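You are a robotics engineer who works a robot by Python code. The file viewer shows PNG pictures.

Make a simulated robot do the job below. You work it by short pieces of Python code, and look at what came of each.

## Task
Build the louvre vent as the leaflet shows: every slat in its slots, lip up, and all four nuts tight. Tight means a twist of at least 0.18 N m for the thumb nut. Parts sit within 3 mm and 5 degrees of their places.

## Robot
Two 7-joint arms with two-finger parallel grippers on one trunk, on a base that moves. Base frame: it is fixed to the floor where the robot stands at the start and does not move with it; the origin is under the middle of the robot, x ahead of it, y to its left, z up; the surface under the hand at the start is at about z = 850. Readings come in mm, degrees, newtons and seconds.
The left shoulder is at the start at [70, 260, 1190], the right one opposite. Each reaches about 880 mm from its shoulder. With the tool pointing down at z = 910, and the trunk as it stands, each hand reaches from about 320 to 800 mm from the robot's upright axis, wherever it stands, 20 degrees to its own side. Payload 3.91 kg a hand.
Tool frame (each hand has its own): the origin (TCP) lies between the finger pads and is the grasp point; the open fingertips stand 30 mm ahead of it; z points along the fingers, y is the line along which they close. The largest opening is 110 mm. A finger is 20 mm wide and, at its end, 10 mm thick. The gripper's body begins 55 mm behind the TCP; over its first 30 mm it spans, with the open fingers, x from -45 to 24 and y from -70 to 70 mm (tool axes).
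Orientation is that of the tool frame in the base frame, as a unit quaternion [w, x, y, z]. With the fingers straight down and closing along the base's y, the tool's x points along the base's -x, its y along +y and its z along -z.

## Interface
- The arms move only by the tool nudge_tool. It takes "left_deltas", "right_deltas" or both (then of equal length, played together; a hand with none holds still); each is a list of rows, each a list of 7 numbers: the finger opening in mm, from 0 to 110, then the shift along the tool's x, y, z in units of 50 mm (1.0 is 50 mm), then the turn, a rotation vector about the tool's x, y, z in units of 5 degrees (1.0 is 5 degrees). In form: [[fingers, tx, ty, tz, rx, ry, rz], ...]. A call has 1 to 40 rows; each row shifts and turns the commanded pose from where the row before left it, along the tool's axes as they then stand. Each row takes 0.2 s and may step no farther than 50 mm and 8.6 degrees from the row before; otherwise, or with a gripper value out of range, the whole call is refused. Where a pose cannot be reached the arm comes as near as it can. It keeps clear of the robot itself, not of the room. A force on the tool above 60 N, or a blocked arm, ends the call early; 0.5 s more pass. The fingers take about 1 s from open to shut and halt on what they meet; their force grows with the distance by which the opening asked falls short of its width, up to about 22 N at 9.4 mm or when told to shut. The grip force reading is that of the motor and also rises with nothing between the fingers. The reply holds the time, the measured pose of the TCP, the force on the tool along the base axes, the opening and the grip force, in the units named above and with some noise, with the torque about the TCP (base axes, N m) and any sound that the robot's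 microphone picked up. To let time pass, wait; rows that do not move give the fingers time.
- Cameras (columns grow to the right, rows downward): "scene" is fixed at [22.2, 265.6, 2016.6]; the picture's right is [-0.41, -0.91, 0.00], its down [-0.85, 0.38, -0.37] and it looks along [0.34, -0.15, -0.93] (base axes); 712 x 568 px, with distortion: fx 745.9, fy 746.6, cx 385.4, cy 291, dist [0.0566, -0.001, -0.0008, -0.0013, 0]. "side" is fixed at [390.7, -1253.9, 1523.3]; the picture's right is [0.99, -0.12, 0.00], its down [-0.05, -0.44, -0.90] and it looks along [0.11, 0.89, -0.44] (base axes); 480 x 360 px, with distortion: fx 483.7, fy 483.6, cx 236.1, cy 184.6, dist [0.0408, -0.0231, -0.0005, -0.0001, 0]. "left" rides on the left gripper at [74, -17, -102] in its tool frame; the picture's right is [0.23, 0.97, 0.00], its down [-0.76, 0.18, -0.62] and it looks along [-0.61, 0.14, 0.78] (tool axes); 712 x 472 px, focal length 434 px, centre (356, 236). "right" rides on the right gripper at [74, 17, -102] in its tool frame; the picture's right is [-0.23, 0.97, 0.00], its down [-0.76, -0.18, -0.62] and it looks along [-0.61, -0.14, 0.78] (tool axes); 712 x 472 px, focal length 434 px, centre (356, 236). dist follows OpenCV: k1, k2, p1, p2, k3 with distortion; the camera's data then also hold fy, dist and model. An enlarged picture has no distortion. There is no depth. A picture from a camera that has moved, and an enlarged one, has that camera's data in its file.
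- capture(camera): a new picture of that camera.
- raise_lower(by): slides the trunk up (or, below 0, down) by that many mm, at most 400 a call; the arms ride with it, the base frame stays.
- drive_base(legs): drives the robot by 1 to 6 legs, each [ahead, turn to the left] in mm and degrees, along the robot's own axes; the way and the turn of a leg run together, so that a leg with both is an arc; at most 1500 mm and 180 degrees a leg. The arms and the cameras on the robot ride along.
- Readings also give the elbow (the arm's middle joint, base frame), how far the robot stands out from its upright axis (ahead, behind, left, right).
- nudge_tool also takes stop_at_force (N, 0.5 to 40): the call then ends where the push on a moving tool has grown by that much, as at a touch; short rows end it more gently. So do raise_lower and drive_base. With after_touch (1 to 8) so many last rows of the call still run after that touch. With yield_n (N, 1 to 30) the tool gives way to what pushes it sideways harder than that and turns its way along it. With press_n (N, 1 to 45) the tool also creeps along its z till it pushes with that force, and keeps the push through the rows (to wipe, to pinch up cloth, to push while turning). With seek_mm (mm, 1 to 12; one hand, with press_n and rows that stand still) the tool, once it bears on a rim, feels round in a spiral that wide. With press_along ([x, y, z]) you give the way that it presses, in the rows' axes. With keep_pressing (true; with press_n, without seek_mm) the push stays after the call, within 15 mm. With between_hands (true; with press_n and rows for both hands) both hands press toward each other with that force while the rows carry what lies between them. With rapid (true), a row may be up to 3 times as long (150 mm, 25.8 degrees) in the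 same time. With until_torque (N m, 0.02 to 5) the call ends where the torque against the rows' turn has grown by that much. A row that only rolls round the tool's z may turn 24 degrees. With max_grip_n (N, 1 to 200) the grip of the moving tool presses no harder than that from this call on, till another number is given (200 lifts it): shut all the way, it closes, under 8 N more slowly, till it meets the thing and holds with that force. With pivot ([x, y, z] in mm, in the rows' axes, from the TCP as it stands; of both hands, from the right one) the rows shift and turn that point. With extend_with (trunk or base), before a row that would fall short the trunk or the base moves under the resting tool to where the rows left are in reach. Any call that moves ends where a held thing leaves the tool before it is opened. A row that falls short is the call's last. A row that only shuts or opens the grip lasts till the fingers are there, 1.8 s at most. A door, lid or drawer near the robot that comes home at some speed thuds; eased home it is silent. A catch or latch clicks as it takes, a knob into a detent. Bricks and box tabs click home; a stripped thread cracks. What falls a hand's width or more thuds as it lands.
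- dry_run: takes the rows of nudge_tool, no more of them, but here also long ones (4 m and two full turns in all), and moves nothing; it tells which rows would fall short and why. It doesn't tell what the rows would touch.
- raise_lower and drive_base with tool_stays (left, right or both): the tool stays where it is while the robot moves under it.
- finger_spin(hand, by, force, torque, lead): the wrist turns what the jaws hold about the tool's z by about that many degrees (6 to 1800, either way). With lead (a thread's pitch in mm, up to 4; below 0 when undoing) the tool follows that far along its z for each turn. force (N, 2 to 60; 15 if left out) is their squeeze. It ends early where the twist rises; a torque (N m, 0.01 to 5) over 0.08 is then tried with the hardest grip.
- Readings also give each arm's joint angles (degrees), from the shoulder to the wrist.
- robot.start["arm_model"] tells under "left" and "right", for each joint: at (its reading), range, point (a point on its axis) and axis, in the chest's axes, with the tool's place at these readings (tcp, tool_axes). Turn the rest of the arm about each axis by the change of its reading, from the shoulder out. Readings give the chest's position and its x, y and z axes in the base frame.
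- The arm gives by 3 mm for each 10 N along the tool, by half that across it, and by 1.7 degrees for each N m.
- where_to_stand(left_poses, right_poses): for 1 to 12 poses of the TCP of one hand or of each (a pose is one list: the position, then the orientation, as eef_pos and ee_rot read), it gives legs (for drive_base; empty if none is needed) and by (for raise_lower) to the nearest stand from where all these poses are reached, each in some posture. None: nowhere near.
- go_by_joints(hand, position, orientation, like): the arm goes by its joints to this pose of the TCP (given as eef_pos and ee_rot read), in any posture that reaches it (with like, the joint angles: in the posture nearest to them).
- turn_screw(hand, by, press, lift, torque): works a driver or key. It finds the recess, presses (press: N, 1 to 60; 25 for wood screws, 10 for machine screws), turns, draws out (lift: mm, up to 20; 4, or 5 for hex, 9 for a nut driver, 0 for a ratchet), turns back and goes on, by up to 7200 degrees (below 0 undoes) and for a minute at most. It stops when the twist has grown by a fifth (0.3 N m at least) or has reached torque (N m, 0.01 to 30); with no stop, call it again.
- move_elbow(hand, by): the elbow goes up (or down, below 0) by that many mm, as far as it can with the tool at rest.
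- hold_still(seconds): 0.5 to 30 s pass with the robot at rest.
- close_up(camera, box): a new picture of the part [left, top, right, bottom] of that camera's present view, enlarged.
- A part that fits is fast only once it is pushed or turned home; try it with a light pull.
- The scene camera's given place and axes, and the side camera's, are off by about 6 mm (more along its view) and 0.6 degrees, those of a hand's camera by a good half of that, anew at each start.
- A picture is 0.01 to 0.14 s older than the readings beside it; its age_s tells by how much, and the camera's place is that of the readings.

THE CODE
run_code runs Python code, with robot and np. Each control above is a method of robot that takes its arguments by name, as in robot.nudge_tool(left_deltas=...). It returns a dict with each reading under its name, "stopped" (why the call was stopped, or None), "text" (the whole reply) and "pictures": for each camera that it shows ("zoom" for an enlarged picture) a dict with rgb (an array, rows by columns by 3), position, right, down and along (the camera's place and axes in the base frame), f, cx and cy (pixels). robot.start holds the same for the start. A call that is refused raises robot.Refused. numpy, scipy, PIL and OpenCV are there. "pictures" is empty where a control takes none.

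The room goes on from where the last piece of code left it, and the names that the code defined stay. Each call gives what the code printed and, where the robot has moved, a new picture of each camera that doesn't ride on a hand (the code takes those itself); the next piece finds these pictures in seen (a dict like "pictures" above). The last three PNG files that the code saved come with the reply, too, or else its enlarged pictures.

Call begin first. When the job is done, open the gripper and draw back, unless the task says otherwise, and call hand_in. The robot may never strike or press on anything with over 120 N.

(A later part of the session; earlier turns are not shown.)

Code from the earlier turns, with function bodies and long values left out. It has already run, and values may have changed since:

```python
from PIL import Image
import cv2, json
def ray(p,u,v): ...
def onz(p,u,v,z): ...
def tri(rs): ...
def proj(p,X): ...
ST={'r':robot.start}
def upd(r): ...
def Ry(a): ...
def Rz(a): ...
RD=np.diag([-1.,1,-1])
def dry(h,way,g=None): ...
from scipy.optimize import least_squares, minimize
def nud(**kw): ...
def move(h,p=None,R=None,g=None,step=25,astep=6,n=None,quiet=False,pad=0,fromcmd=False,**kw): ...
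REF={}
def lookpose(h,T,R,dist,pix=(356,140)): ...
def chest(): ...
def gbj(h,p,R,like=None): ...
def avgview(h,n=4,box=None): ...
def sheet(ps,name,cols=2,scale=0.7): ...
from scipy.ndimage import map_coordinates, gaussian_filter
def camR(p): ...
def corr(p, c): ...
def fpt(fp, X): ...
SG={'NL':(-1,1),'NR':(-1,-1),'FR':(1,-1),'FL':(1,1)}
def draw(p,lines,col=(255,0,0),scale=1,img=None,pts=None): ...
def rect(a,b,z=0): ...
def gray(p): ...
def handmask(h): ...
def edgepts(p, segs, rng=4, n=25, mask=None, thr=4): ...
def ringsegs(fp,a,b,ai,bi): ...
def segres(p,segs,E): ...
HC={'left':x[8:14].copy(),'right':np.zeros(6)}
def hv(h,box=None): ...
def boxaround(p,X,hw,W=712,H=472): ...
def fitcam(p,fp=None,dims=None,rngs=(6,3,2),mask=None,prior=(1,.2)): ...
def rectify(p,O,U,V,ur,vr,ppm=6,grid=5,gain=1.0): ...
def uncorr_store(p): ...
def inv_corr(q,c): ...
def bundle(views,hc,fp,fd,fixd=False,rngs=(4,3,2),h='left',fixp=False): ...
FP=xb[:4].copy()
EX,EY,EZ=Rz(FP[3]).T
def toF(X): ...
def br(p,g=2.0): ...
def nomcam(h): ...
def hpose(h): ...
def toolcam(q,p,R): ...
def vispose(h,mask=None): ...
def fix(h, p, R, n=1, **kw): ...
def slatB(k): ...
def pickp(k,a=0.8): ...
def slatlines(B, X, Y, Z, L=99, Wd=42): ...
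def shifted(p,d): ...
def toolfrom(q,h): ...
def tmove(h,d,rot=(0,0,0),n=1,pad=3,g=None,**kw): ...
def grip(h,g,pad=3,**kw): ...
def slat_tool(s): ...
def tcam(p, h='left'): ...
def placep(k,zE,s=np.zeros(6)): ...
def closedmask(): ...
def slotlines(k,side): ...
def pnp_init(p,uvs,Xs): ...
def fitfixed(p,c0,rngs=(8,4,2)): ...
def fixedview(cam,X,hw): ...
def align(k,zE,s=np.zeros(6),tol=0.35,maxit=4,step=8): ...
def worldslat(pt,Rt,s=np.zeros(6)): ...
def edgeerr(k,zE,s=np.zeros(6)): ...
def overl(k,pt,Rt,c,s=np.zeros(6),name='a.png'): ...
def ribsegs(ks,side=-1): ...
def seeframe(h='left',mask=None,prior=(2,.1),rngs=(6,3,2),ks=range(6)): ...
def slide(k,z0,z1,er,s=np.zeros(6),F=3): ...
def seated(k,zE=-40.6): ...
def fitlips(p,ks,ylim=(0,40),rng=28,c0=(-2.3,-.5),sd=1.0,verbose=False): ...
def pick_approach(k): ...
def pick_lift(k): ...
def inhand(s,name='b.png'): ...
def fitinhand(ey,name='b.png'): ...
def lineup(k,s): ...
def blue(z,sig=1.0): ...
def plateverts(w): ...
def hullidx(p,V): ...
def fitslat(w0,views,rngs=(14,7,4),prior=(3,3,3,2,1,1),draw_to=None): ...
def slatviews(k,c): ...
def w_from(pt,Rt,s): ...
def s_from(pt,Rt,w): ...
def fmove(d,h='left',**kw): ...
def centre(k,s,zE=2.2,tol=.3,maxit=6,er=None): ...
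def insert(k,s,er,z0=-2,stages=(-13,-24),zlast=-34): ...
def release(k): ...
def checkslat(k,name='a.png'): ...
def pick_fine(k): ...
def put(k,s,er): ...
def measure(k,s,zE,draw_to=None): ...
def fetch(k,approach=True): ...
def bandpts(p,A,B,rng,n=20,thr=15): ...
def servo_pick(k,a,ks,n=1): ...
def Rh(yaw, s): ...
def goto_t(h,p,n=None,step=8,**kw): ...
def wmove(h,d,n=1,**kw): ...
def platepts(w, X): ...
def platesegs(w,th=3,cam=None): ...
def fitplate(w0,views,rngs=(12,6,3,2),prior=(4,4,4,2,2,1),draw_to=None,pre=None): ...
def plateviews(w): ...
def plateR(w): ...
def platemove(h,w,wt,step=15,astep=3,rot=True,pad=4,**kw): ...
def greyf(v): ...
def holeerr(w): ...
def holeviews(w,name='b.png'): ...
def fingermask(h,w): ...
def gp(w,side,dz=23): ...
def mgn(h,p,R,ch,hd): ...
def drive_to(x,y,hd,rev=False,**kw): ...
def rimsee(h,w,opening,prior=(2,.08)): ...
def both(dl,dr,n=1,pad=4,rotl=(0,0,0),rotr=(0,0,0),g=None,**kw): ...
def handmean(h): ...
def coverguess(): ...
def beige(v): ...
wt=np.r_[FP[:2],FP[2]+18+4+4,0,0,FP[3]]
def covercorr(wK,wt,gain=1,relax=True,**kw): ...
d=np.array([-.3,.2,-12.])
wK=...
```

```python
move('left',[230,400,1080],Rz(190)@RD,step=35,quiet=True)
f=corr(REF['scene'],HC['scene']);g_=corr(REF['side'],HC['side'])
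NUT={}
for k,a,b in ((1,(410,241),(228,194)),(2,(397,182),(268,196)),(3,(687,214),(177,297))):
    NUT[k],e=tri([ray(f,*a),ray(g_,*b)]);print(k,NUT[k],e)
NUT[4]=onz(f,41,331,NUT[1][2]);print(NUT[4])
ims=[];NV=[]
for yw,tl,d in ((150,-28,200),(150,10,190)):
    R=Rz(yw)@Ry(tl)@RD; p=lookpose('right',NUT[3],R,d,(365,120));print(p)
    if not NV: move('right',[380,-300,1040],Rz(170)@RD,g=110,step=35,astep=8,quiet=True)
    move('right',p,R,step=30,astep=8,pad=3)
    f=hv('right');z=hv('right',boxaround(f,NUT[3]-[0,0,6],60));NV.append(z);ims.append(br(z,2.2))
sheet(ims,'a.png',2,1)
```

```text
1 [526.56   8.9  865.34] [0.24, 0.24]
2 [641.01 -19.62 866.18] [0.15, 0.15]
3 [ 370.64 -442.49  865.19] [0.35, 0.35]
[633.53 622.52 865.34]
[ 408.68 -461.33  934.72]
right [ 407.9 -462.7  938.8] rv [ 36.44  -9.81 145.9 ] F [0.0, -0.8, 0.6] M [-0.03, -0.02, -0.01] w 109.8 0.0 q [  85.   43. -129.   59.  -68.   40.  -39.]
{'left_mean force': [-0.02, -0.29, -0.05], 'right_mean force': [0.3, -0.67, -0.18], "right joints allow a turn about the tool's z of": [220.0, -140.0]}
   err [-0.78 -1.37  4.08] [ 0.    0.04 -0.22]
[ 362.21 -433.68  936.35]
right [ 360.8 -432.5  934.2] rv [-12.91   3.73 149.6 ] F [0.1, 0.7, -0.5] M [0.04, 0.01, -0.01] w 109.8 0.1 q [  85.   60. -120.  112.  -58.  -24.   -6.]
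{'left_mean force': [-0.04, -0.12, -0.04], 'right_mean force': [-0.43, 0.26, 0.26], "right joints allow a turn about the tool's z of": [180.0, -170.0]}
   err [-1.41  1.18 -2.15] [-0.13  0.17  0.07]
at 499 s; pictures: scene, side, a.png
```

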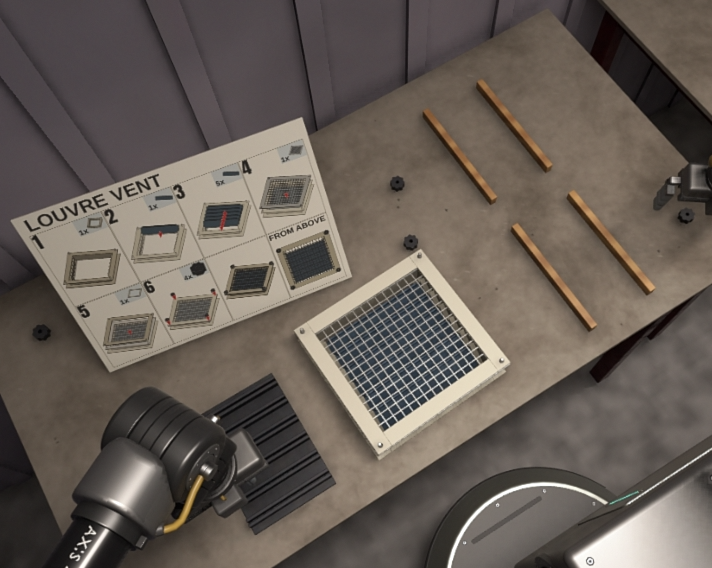

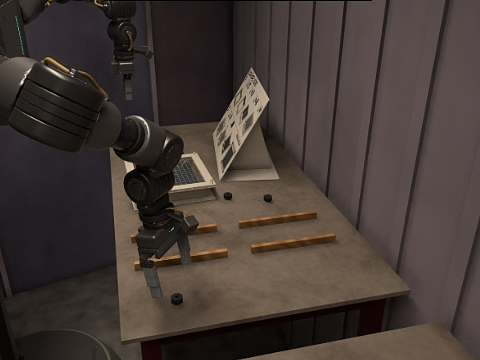

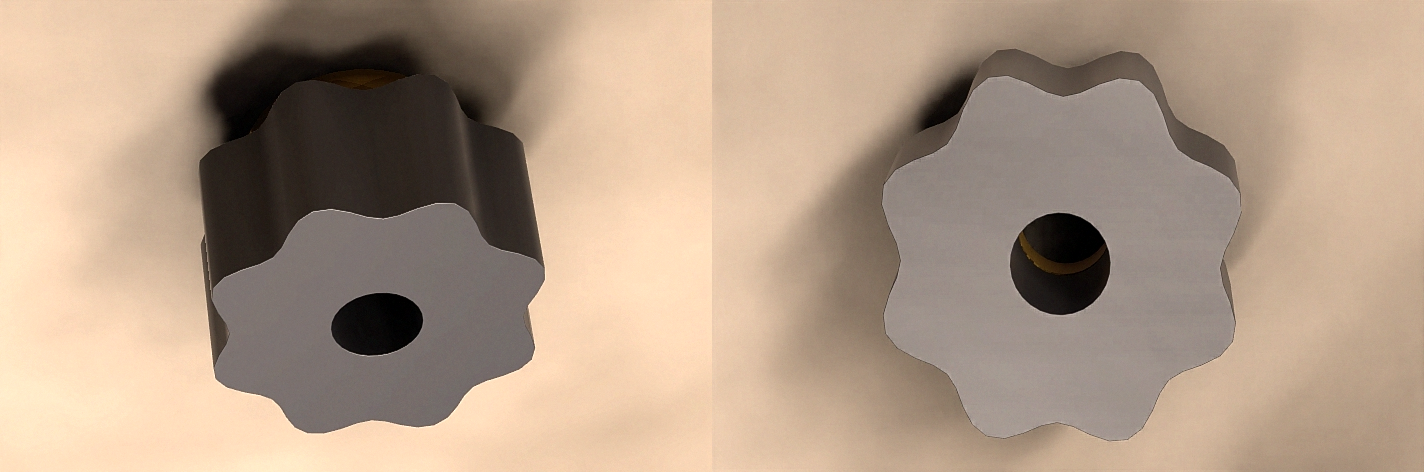

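```python
X,e=tri([ray(NV[0],377,324),ray(NV[1],348,263)]);print(X,e);N3=X
for uv in ((455,203),(320,209),(212,295)): print(onz(NV[0],*uv,X[2])-X)
for uv in ((429,80),(524,190),(354,96),(298,263),(398,263)): print(onz(NV[1],*uv,X[2])-X,np.linalg.norm(onz(NV[1],*uv,X[2])-X))
A=onz(NV[0],455,203,X[2]);o,d=ray(NV[0],430,74);t=np.linalg.lstsq(np.c_[d[:2]],(A-o)[:2],rcond=None)[0][0];print('knob bottom',o+d*t-A)
zd=fixedview('side',X,12);zd2=fixedview('side',fpt(FP,[-109,-114,10]),12)
sheet([rectify(zd,X,[1,0,0],EZ,(-20,20),(-28,12),ppm=14,gain=3),rectify(zd2,fpt(FP,[-109,-114,0])[0],EX,EZ,(-20,20),(-12,28),ppm=14,gain=1.5)],'a.png',2,1)
```

```text
[ 370.59 -442.66  867.87] [0.47, 0.47]
[  4.94 -12.34   0.  ]
[11.66 -5.64  0.  ]
[11.23  5.43  0.  ]
[  5.31 -11.55   0.  ] 12.710743356052399
[ -4.21 -11.54   0.  ] 12.287148653261292
[ 7.91 -7.25  0.  ] 10.729665524902632
[2.55 2.9  0.  ] 3.8651962287956154
[-2.05 -2.11  0.  ] 2.9386923652362573
knob bottom [  0.16   0.23 -12.13]
at 499 s; pictures: a.png
```

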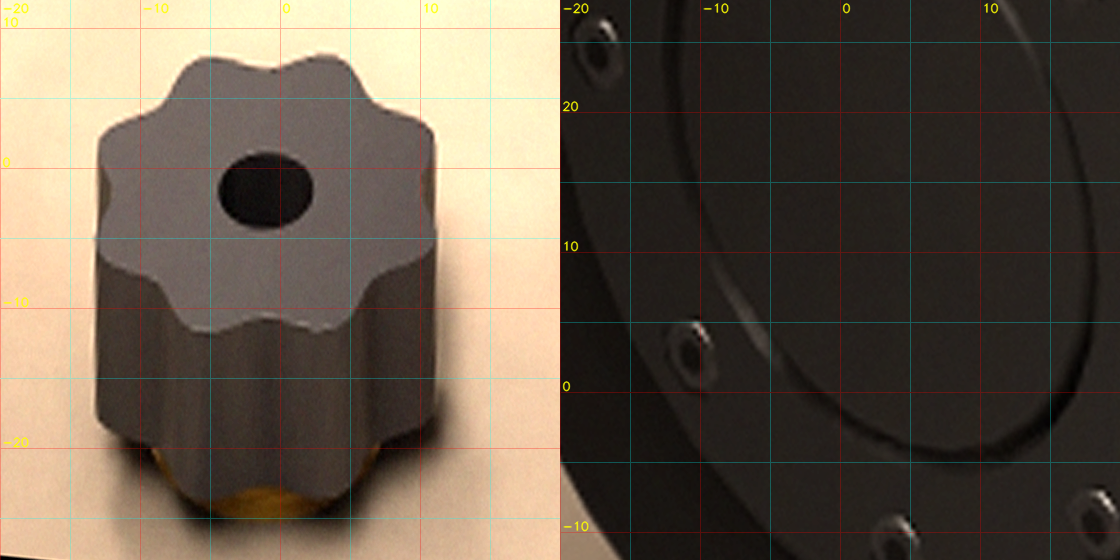

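```python
def nutfit(z,X,name=None,U=(1,0,0),V=(0,1,0)):
    ppm=10;im=rectify(z,X,U,V,(-20,20),(-20,20),ppm=ppm,grid=0).astype(float)
    g=gaussian_filter(im.mean(2),1.5)
    yy,xx=np.mgrid[:400,:400]
    # hole: best dark disc inside a lighter ring
    kk=np.hypot(*np.mgrid[-70:71,-70:71]);ker=((kk>38)&(kk<62))/((kk>38)&(kk<62)).sum()-(kk<31)/(kk<31).sum()
    lg=np.log(g+5);sc=cv2.filter2D(lg,-1,ker);sc[np.hypot(xx-200,yy-200)>80]=-9
    cy,cx=np.unravel_index(np.argmax(sc),sc.shape);cx=float(cx);cy=float(cy)
    th=np.radians(np.arange(0,360,3.))
    for it in range(3):
        rr=np.arange(22,48,.5)
        P=np.array([map_coordinates(g,[cy-rr*np.sin(t),cx+rr*np.cos(t)],order=1) for t in th])
        re=rr[np.argmax(np.gradient(P,axis=1),1)]
        s=least_squares(lambda a:a[0]+a[1]*np.cos(th)+a[2]*np.sin(th)-re,[34,0,0],loss='cauchy',f_scale=.7).x
        cx+=s[1];cy-=s[2]
    rr=np.arange(85,150,1.)
    ims=gaussian_filter(im,(1.2,1.2,0))
    P=np.array([[map_coordinates(ims[...,c],[cy-rr*np.sin(t),cx+rr*np.cos(t)],order=1) for c in range(3)] for t in th])
    D=np.linalg.norm(np.gradient(np.log(P+8),axis=2),axis=1)
    best=None
    for ph in np.arange(0,45,.5):
        for R0 in np.arange(112,126,1.):
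            r=R0+10*np.cos(8*(th-np.radians(ph)))
            v=np.minimum(D[np.arange(len(th)),np.round(r-85).astype(int)],.12).sum()
            if best is None or v>best[0]: best=(v,ph,R0)
    C=np.array(X,float)+np.array(U)*((cx+.5)/ppm-20)+np.array(V)*(20-(cy+.5)/ppm)
    out=np.clip(im*2,0,255).astype(np.uint8).copy()
    r=best[2]+10*np.cos(8*(th-np.radians(best[1])))
    cv2.polylines(out,[np.c_[cx+r*np.cos(th),cy-r*np.sin(th)].round().astype(np.int32)],True,(255,0,0),1)
    cv2.circle(out,(int(round(cx)),int(round(cy))),int(round(s[0])),(0,255,0),1)
    if name: Image.fromarray(out).save(name)
    return C,best[1],best[2]/10,s[0]/10,out
def seenut(h,X,hw=60):
    f=hv(h);z=hv(h,boxaround(f,X,hw));a,R,b=hpose(h);z=shifted(z,(a-b)/2)
    C,ph,R0,rh,im=nutfit(z,X)
    return C,ph,R0,rh,im,(a+b)/2,R
print(nutfit(NV[1],N3)[:4])
def flatyaw(ph,near):  # tool yaw whose closing axis is square to two lobes
    c=ph+22.5+45*np.arange(-12,13);return float(c[np.argmin(np.abs(c-near))])
C,ph,_,_,_=nutfit(NV[1],N3)
yw=flatyaw(ph,150);Rn=Rz(yw)@RD;print(yw)
move('right',N3+[0,0,50],Rn,g=42,pad=4)
C,ph,R0,rh,im,pt,R=seenut('right',N3);print(C,ph,R0,rh,pt)
sheet([im,hv('right')],'a.png',2,1)
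```

```text
(array([ 370.78, -442.21,  867.87]), np.float64(24.0), np.float64(11.9), np.float64(3.3947248608930787))
136.5
right [ 369.5 -440.6  918. ] rv [ -0.29   0.   136.82] F [0.2, -0.7, -0.2] M [-0.04, -0.01, -0.01] w 41.9 0.1 q [  83.   59. -118.  101.  -57.  -10.   -1.]
{'left_mean force': [0.2, -0.18, -0.1], 'right_mean force': [-0.37, 0.31, -0.11], "right joints allow a turn about the tool's z of": [180.0, -170.0]}
   err [-1.09  2.06  0.13] [-0.08 -0.21  0.32]
[ 369.85 -442.6   867.87] 23.5 12.0 3.4072007603050865 [ 369.38 -441.16  917.71]
at 500 s; pictures: scene, side, a.png
```

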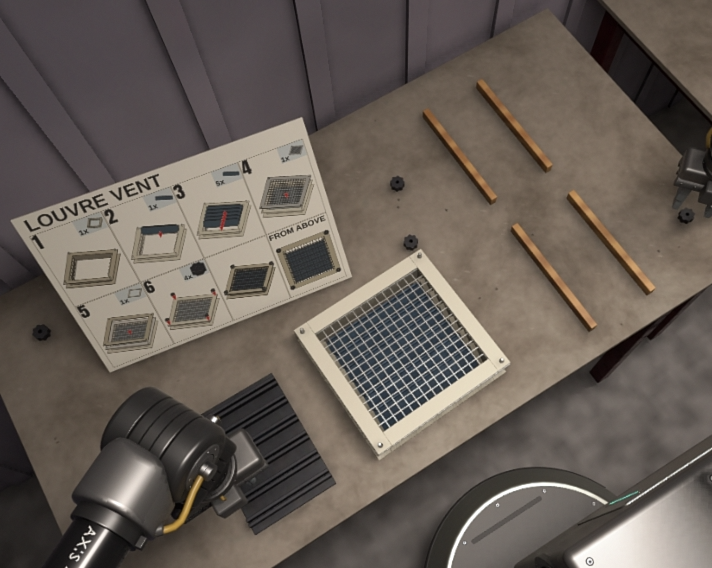

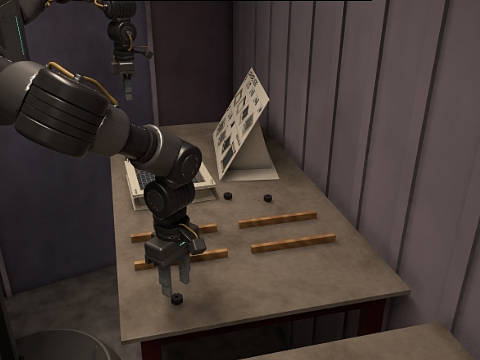

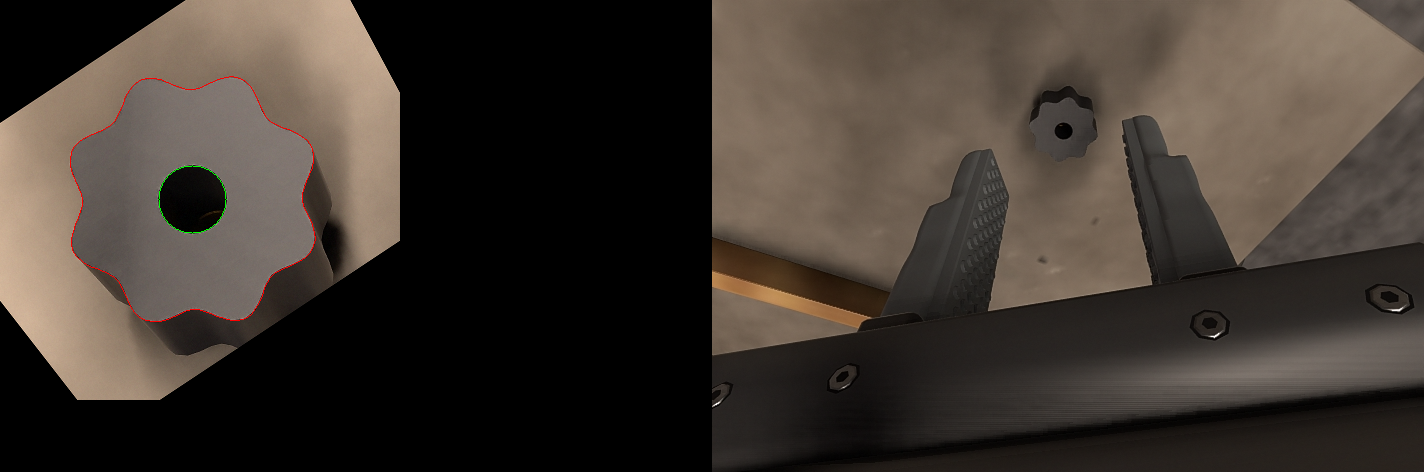

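```python
def nut_in_tool(h,zt,hw=60):
    t=tcam({'f':433.7,'cx':356.,'cy':236.},h)
    z=tcam(hv(h,boxaround(t,[0,0,zt],hw)),h)
    C,ph,R0,rh,im=nutfit(z,[0,0,zt],U=(1,0,0),V=(0,-1,0))
    return C,ph,R0,rh,im
def centre_nut(h,Ztop,tol=.35):
    for i in range(6):
        pt,R=handmean(h);zt=pt[2]-Ztop
        C,ph,R0,rh,im=nut_in_tool(h,zt);print('nut in tool',C,ph,R0,round(rh,2))
        if abs(C[0])<tol and abs(C[1])<.7 and abs(zt-19)<1: break
        d=C-[0,0,19]
        r=tmove(h,d*(1 if np.abs(d).max()>1.5 else .8),n=max(1,int(np.linalg.norm(d)/6)),stop_at_force=4)
        assert not r['stopped']
    return C,im
C,im=centre_nut('right',N3[2])
grip('right',29,pad=1);r=grip('right',0,pad=4)
C,ph,R0,rh,im2=nut_in_tool('right',C[2]);print(C,ph,R0,rh)
r=wmove('right',[0,0,90],n=5);print(r['right_mean force'],r['right_gripper_width'])
C,ph,R0,rh,im3=nut_in_tool('right',C[2]);print(C,ph,R0,rh);NH=C
sheet([im,im2,im3],'a.png',3,1)
```

```text
nut in tool [ 1.09  0.66 49.84] 22.0 12.0 3.41
nut in tool [-1.61 -0.13 18.66] 22.0 12.0 3.4
nut in tool [-0.31  0.15 19.62] 22.0 12.1 3.45
grip right 28.6 0.1 [0.01, 0.02, 0.22] [-0.01, 0.0, 0.01] None {}
grip right 24.0 21.2 [0.0, -0.1, 0.09] [-0.01, -0.02, 0.01] None {}
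[-0.21  0.01 19.62] 21.5 12.1 3.4440591818240285
[-0.04, -0.15, -0.01] 24.0
[-0.21  0.01 19.62] 21.5 12.1 3.445963950377776
at 507 s; pictures: scene, side, a.png
```

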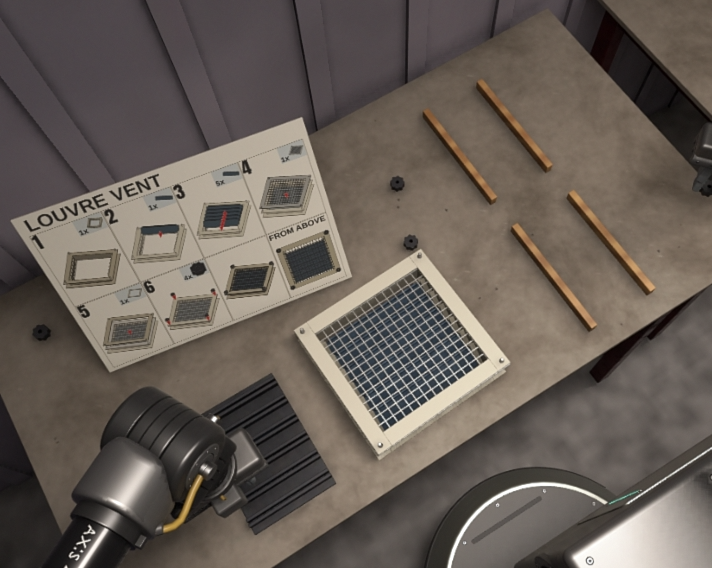

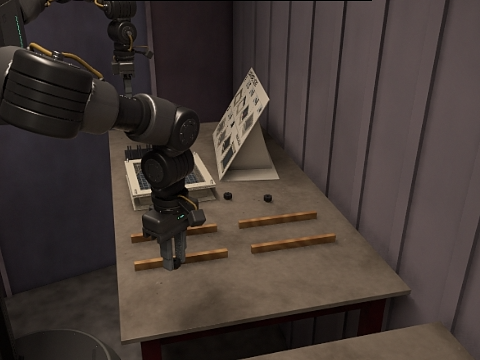

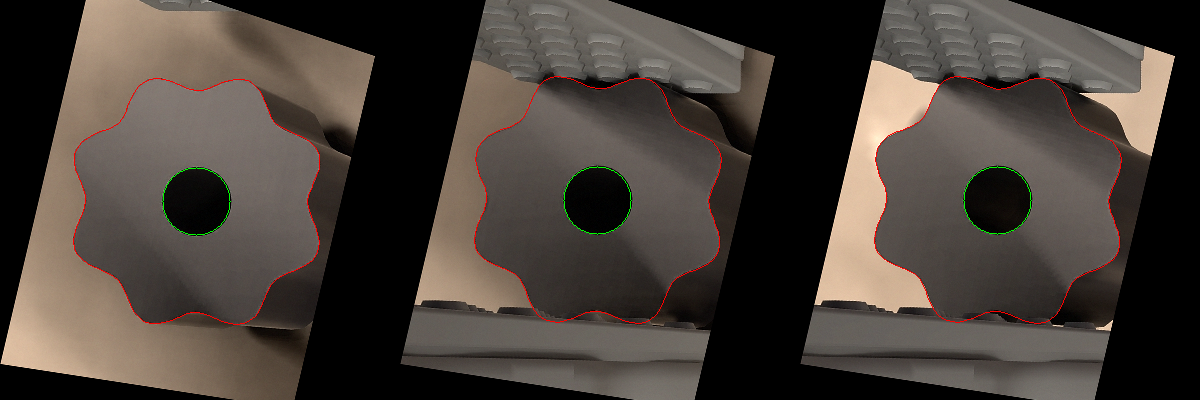

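```python
def nut_in_hand(h,zt=19):
    for i in range(2):
        C,ph,R0,rh,im=nut_in_tool(h,zt)
        t=tcam({'f':433.7,'cx':356.,'cy':236.},h);o=t['position']
        C=o+(C-o)*(0.5*3.40/rh+0.5*12/R0);zt=C[2]
    print('nut in hand',C,ph,R0,round(rh,3));return C
NH=nut_in_hand('right')
def stud(k): 
    a,b=SG[k];return fpt(FP,[109*a,114*b,18])[0]
def nutmask(h,NH):
    m=fingermask(h,24);t=tcam({'f':433.7,'cx':356.,'cy':236.},h);th=np.linspace(0,6.3,20)
    P=np.array([[NH[0]+15*np.cos(a),NH[1]+15*np.sin(a),NH[2]+z] for a in th for z in (0,18)])
    cv2.fillConvexPoly(m,cv2.convexHull(proj(t,P).astype(np.int32)),0);return m
def coversee(h,mk,prior=(1.5,.08)):
    f=hv(h);a,Rh_,b=hpose(h);f=shifted(f,(a-b)/2)
    fb=beige(f);sg=platesegs(wK);c=np.zeros(6)
    for rng in (9,4,2.5):
        E=edgepts(corr(fb,c),sg,rng,n=90,mask=mk)
        s=least_squares(lambda c:np.r_[segres(corr(f,c),sg,E)*1.0,c[:3]/prior[0],c[3:]/prior[1]],c,loss='cauchy',f_scale=.7);c=s.x
    q=corr(f,c);pt,Rt=toolfrom(q,h);return q,pt,Rt,c,np.bincount(E[:,0].astype(int),minlength=8)
def circle(C,r,n=30):
    t=np.linspace(0,2*np.pi,n);return np.array(C)+np.c_[r*np.cos(t),r*np.sin(t),0*t]
def nuterr(h,k,NH,name=None):
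    q,pt,Rt,c,n=coversee(h,nutmask(h,NH))
    Bn=pt+Rt@(NH+[0,0,17]);e=Bn-stud(k)
    print('nut bottom - stud top',e,'tilt',np.degrees(Rt[:2,2]),'fit',c[:3],n)
    if name:
        L=[s[:2] for s in platesegs(wK)]+[circle(stud(k),2),circle(stud(k)-[0,0,11],3)]
        z=corr(shifted(hv(h,boxaround(q,stud(k),70)),(hpose(h)[0]-hpose(h)[2])/2),c)
        zd=fixedview('side',stud(k)+[0,0,5],14)
        sheet([draw(q,L),draw(dict(z,rgb=br(z,1.3)),L),draw(dict(zd,rgb=br(zd,1.6)),[circle(stud(k),2),circle(Bn,9),circle(Bn+[0,0,17],3.4)],scale=1.3)],name,2,1)
    return e
Rs=Rz(315)@RD
p1=stud('NR')+[0,0,NH[2]+17+28]
dry('right',[([300,-200,1000],Rz(230)@RD),(p1,Rs),(p1-[0,0,40],Rs)])
move('right',[300,-200,1000],Rz(230)@RD,step=35,astep=8,quiet=True)
r=move('right',p1,Rs,step=30,astep=8,pad=4)
e=nuterr('right','NR',NH,'a.png')
```

```text
nut in hand [ 0.48  0.2  18.39] 21.5 12.0 3.41
every row is in reach
right [264.9 -23.8 976.9] rv [  0.     0.   -45.28] F [0.6, 0.4, -0.1] M [0.01, -0.01, -0.01] w 24.0 22.0 q [  88.   -1. -114.  111.  -68.  -10. -108.]
{'left_mean force': [-0.39, -0.07, -0.06], 'right_mean force': [-0.06, 0.49, -0.34], "right joints allow a turn about the tool's z of": [280.0, -70.0]}
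   err [ 1.22 -1.15  1.58] [ 0.    0.   -0.28]
nut bottom - stud top [ 1.65 -0.46 28.55] tilt [-0.06  0.09] fit [ 0.15 -0.37  0.6 ] [14 11 50 86  0  0  0  0]
at 513 s; pictures: scene, side, a.png
```

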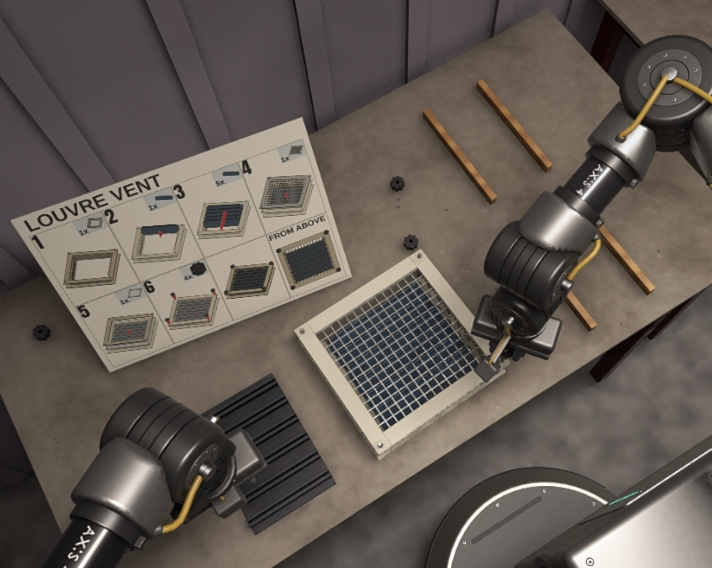

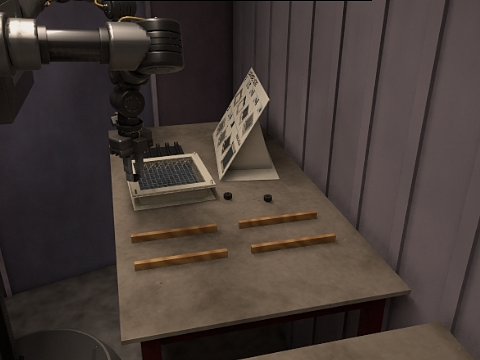

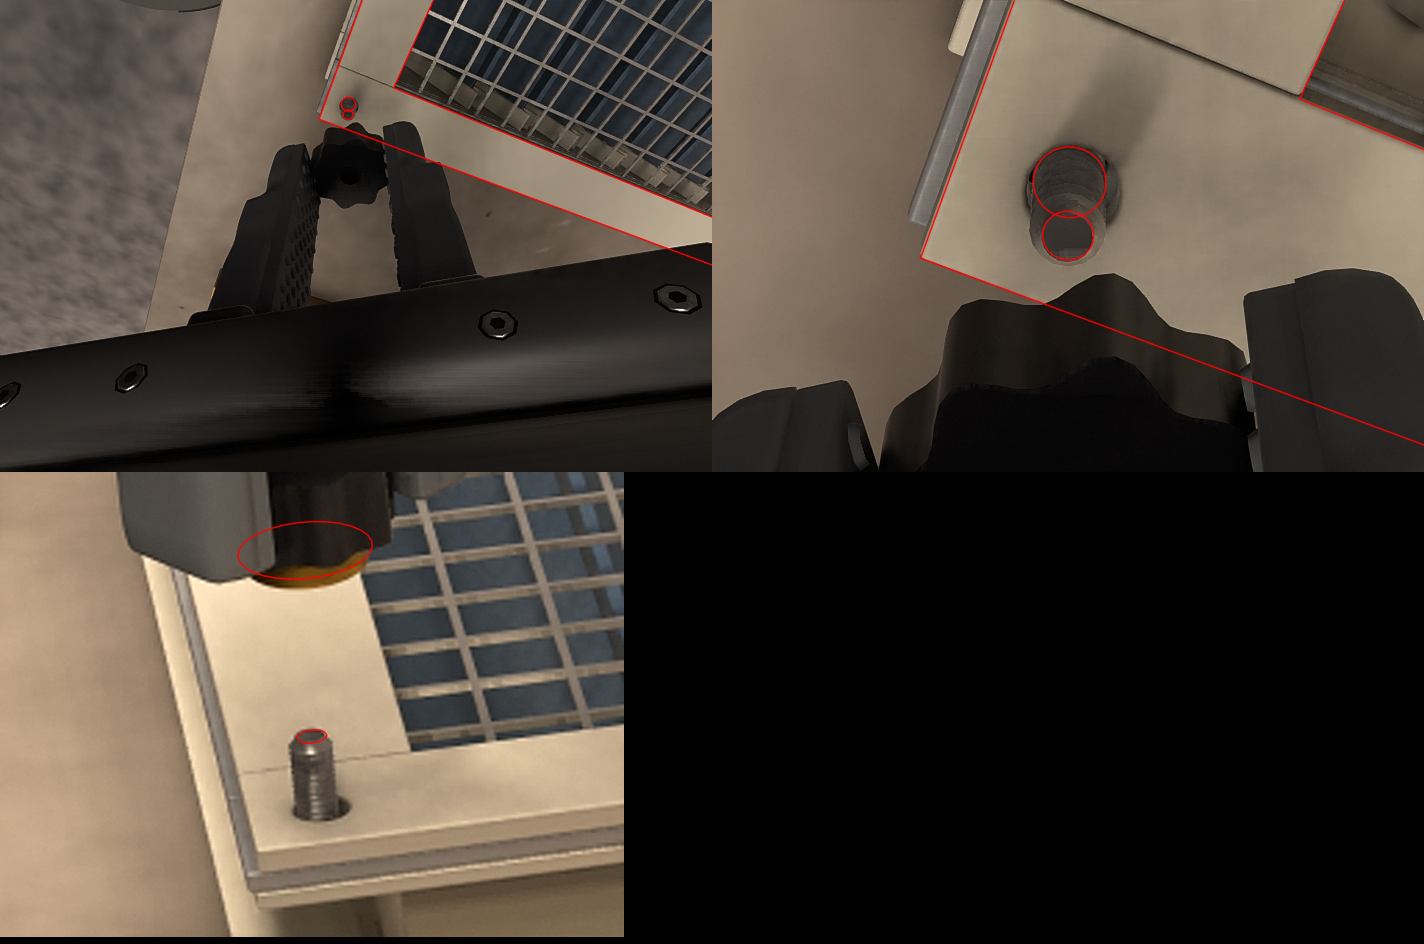

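```python
def seatnut(h,k,NH,e):
    for i in range(7):
        d=-(e-[0,0,4])
        r=wmove(h,d*(1 if np.abs(d).max()>1.5 else .8),n=max(1,int(np.linalg.norm(d)/5)))
        e=nuterr(h,k,NH)
        if np.hypot(*e[:2])<.45 and abs(e[2]-4)<1.5: break
    r=wmove(h,[-e[0]*.5,-e[1]*.5,-9],n=9,stop_at_force=3,pad=0)
    print(r[h+'_contact_force'],r[h+'_moment'],r['stopped'] is not None)
    return nuterr(h,k,NH,'a.png')
e=seatnut('right','NR',NH,e)
```

```text
nut bottom - stud top [-0.65 -1.62  3.56] tilt [-0.16  0.01] fit [ 0.57 -1.14 -0.06] [15 13 31 73  0  0  0  0]
nut bottom - stud top [0.36 0.47 3.4 ] tilt [-0.09 -0.05] fit [-0.98 -1.19  0.23] [15 14 29 72  0  0  0  0]
nut bottom - stud top [0.43 0.73 4.34] tilt [-0.13  0.04] fit [-0.21 -1.81  0.37] [15 14 30 72  0  0  0  0]
nut bottom - stud top [0.13 0.01 4.21] tilt [-0.17  0.05] fit [-0.22 -0.85  0.71] [15 14 29 71  0  0  0  0]
[0.8, 0.9, 0.3] [0.06, -0.05, 0.02] False
nut bottom - stud top [-0.7   0.34 -4.19] tilt [-0.09  0.14] fit [ 0.66 -1.93 -0.42] [14 15 23 64  0  0  0  0]
at 520 s; pictures: scene, side, a.png
```

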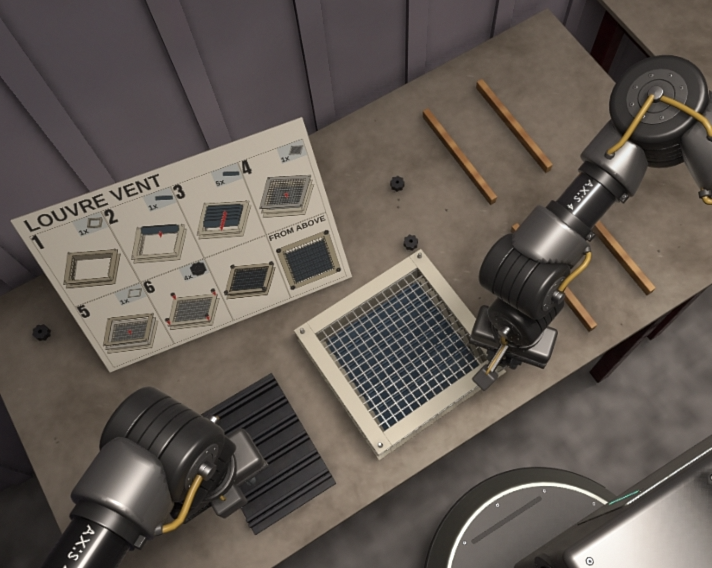

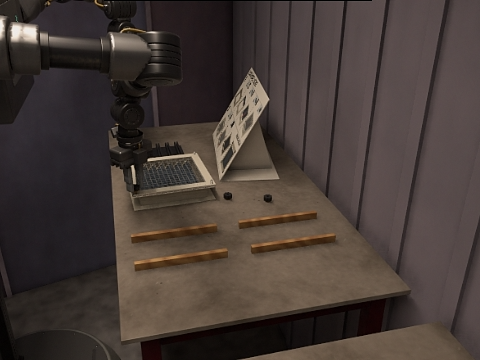

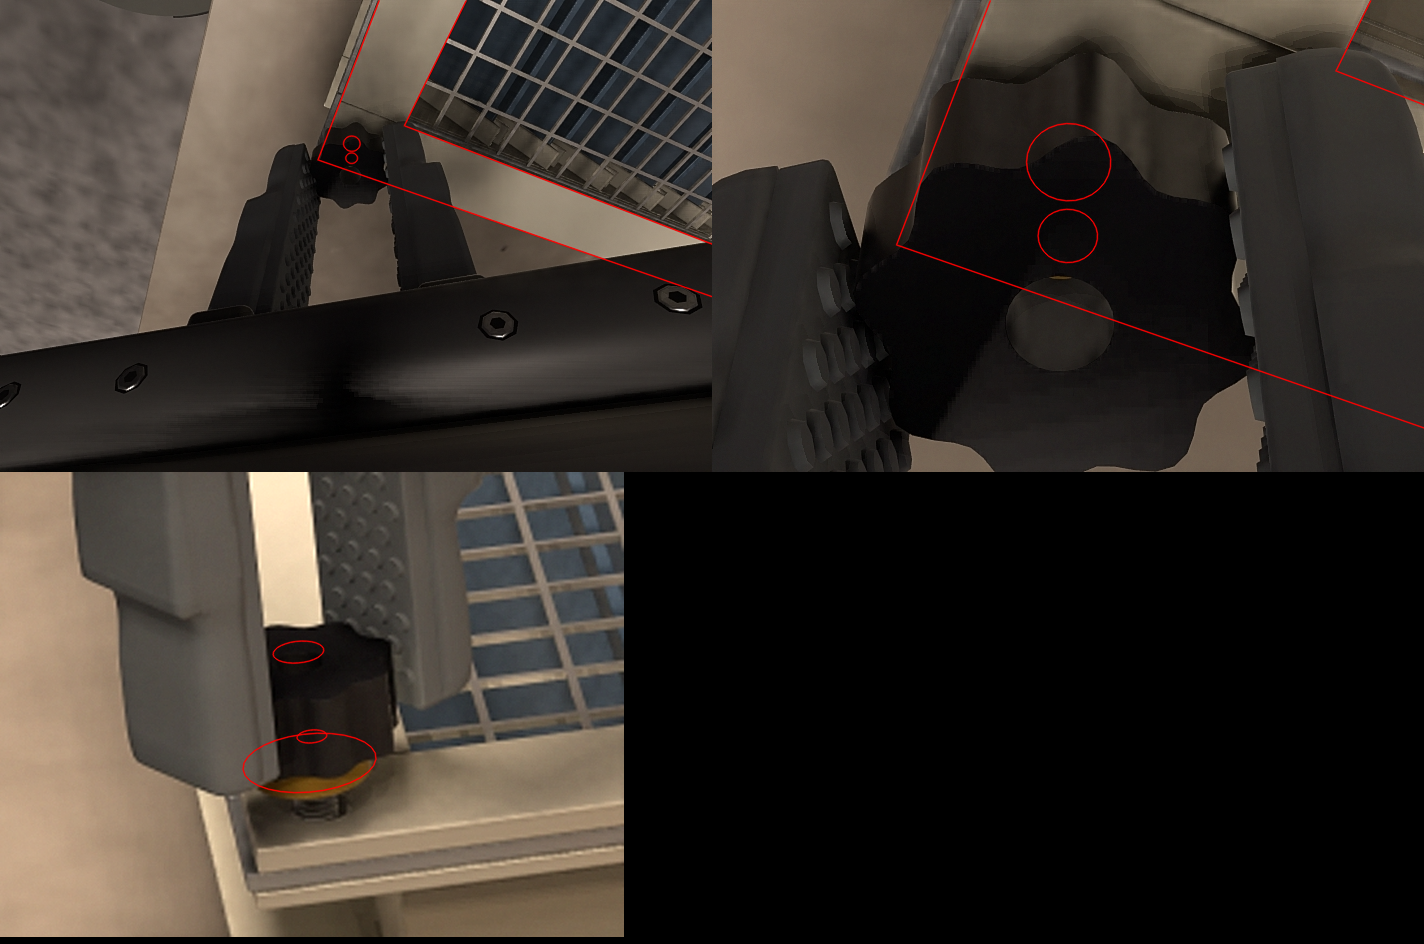

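```python
r=wmove('right',[0.3,0,-4],n=8,stop_at_force=2.5,pad=0)
print(r['right_contact_force'],r['right_moment'],r['stopped'])
r=upd(robot.hold_still(seconds=.8));print(r['right_mean force'],r['right_eef_pos'])
e=nuterr('right','NR',NH,'a.png')
```

```text
STOPPED stopped in row 2 (right hand): the force on the tool changed by as much as was asked; the commanded pose now lies on the row's line, as far along as the tool got
[2.1, 2.7, 0.5] [0.09, -0.05, 0.02] stopped in row 2 (right hand): the force on the tool changed by as much as was asked; the commanded pose now lies on the row's line, as far along as the tool got
[1.74, 2.32, 0.71] [263.7, -22.1, 943.0]
nut bottom - stud top [-0.42  0.65 -5.25] tilt [-0.08  0.27] fit [-0.9  -0.35  0.36] [14 15 22 63  0  0  0  0]
at 521 s; pictures: scene, side, a.png
```

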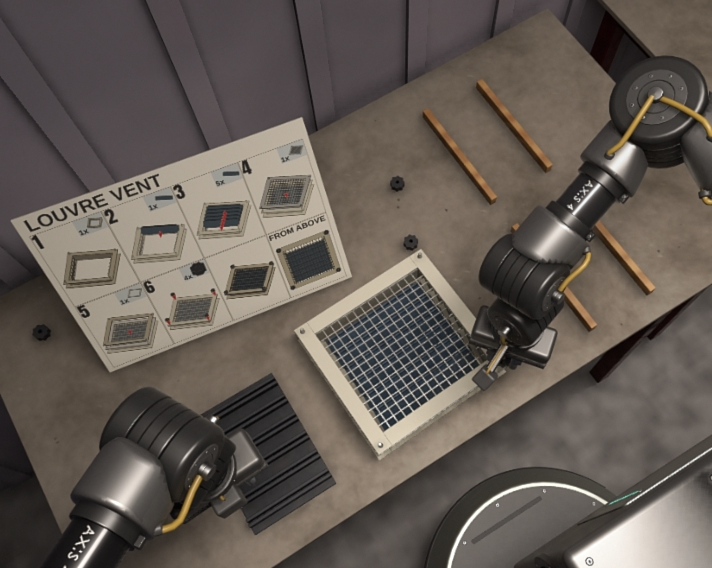

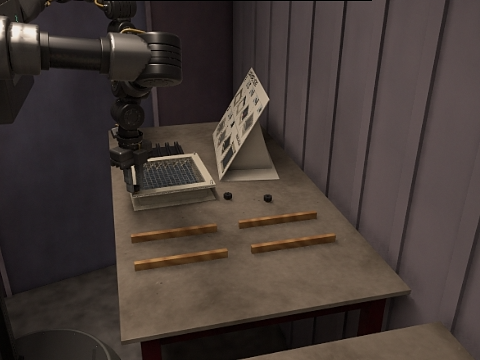

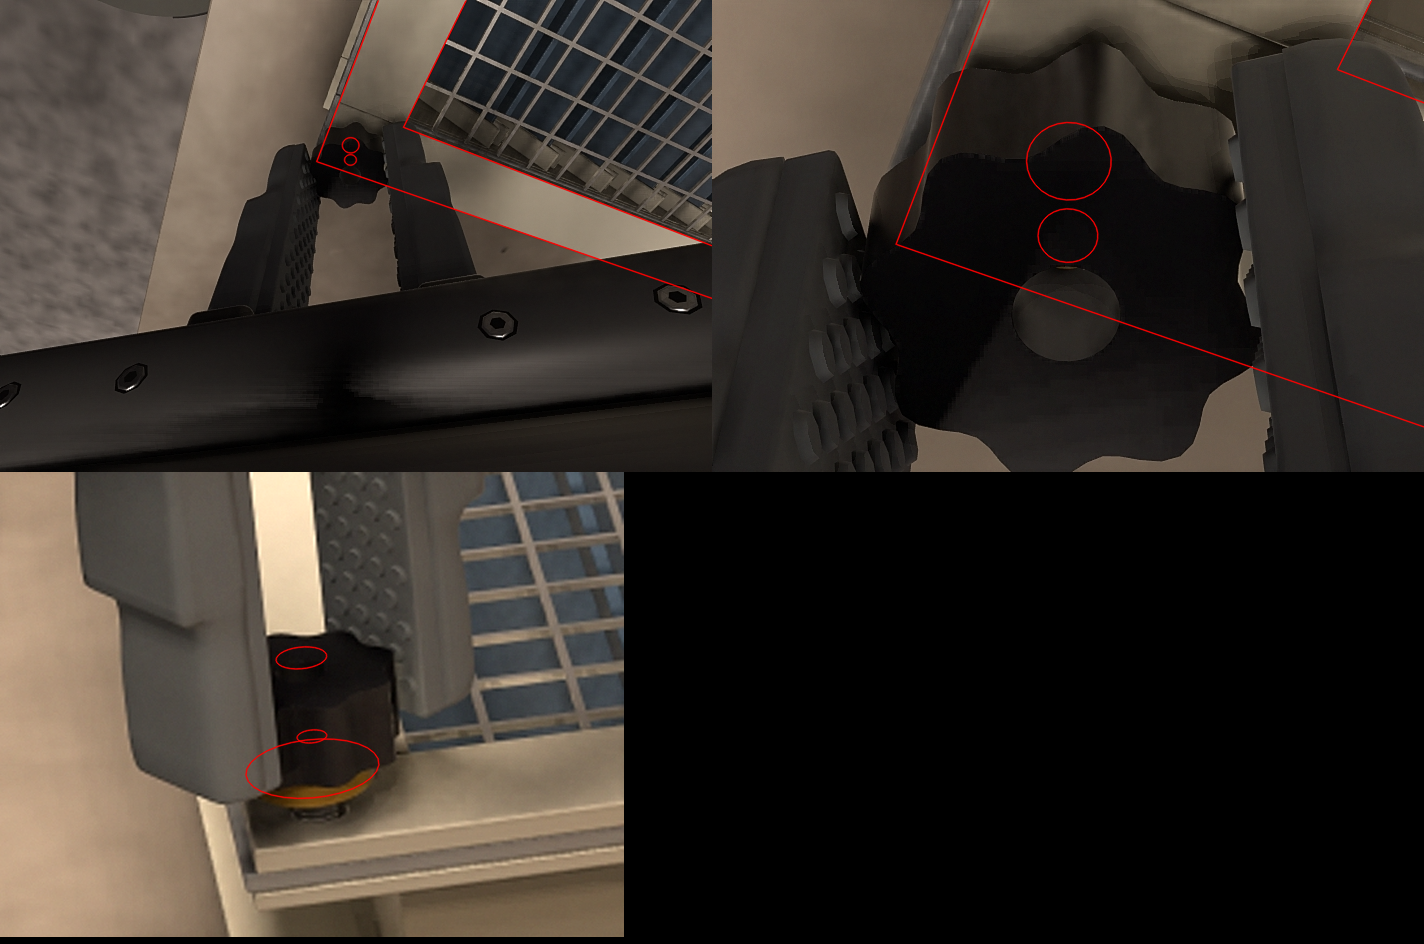

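```python
def info(r,h):
    print(h,r[h+'_eef_pos'],'F',r.get(h+'_mean force',r[h+'_contact_force']),'M',r[h+'_moment'],'w',r[h+'_gripper_width'],r[h+'_finger_force'],'q7',r[h+'_joint angles'][6],'| stop:',r['stopped'])
    known=set(robot.start.keys())
    ex={k:v for k,v in r.items() if k not in known and 'mean force' not in k and 'joints allow' not in k}
    if ex: print('   ',ex)
r=wmove('right',[0.4,0.5,0]);info(r,'right')
r=nud(right_deltas=[[0]*7]*8,press_n=3);info(r,'right')
e=nuterr('right','NR',NH,'a.png')
```

```text
right [263.7, -22.1, 943.0] F [1.26, 2.29, -2.13] M [0.07, -0.05, 0.03] w 24.0 21.8 q7 -110.7 | stop: None
right [263.7, -22.1, 943.0] F [0.95, 1.92, 3.25] M [0.04, -0.02, 0.02] w 24.0 21.9 q7 -110.8 | stop: None
nut bottom - stud top [-0.44  0.68 -5.23] tilt [-0.08  0.24] fit [-0.91 -0.37  0.34] [14 15 22 63  0  0  0  0]
at 524 s; pictures: scene, side, a.png
```

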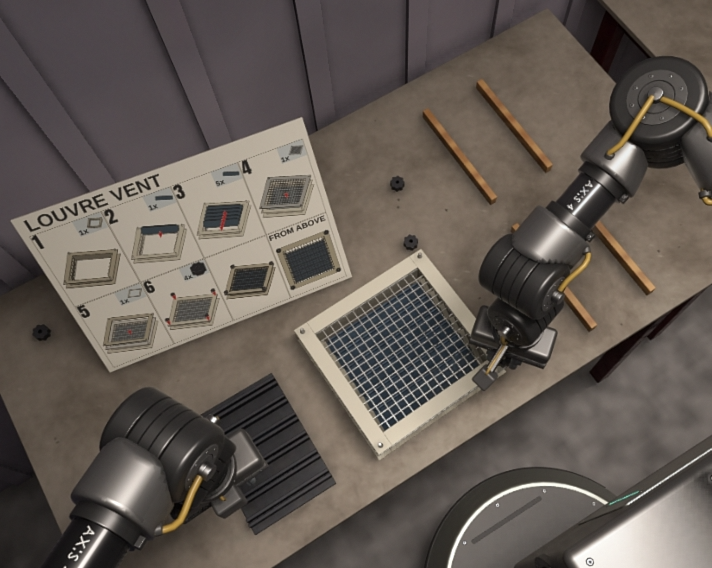

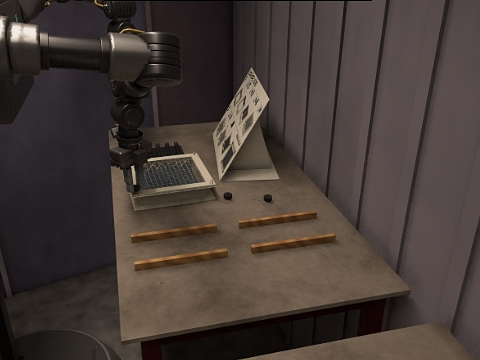

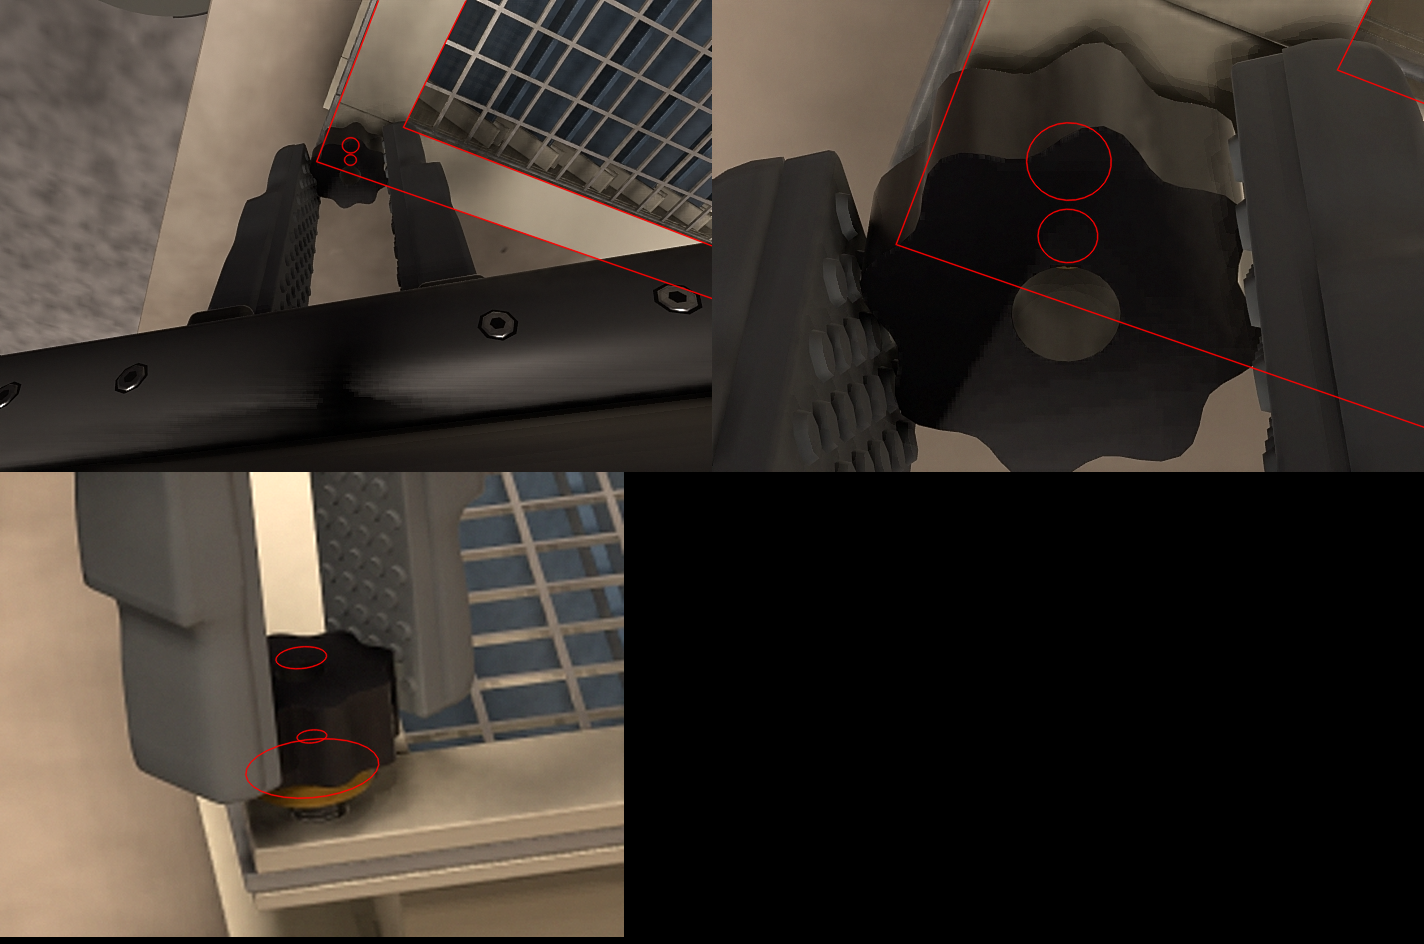

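```python
r=nud(right_deltas=[[0,0,0,(15/360)/50,0,0,3]]*16+[[0]*7]*3,until_torque=0.15);info(r,'right')
e=nuterr('right','NR',NH,'a.png')
```

```text
right [263.5, -23.2, 942.2] F [2.75, 0.99, 0.16] M [-0.06, -0.17, 0.01] w 24.0 21.7 q7 127.9 | stop: None
nut bottom - stud top [-0.33  0.01 -6.51] tilt [0.14 0.31] fit [-0.05 -1.17  0.88] [ 0  6 55 11  0  0  0  0]
at 528 s; pictures: scene, side, a.png
```

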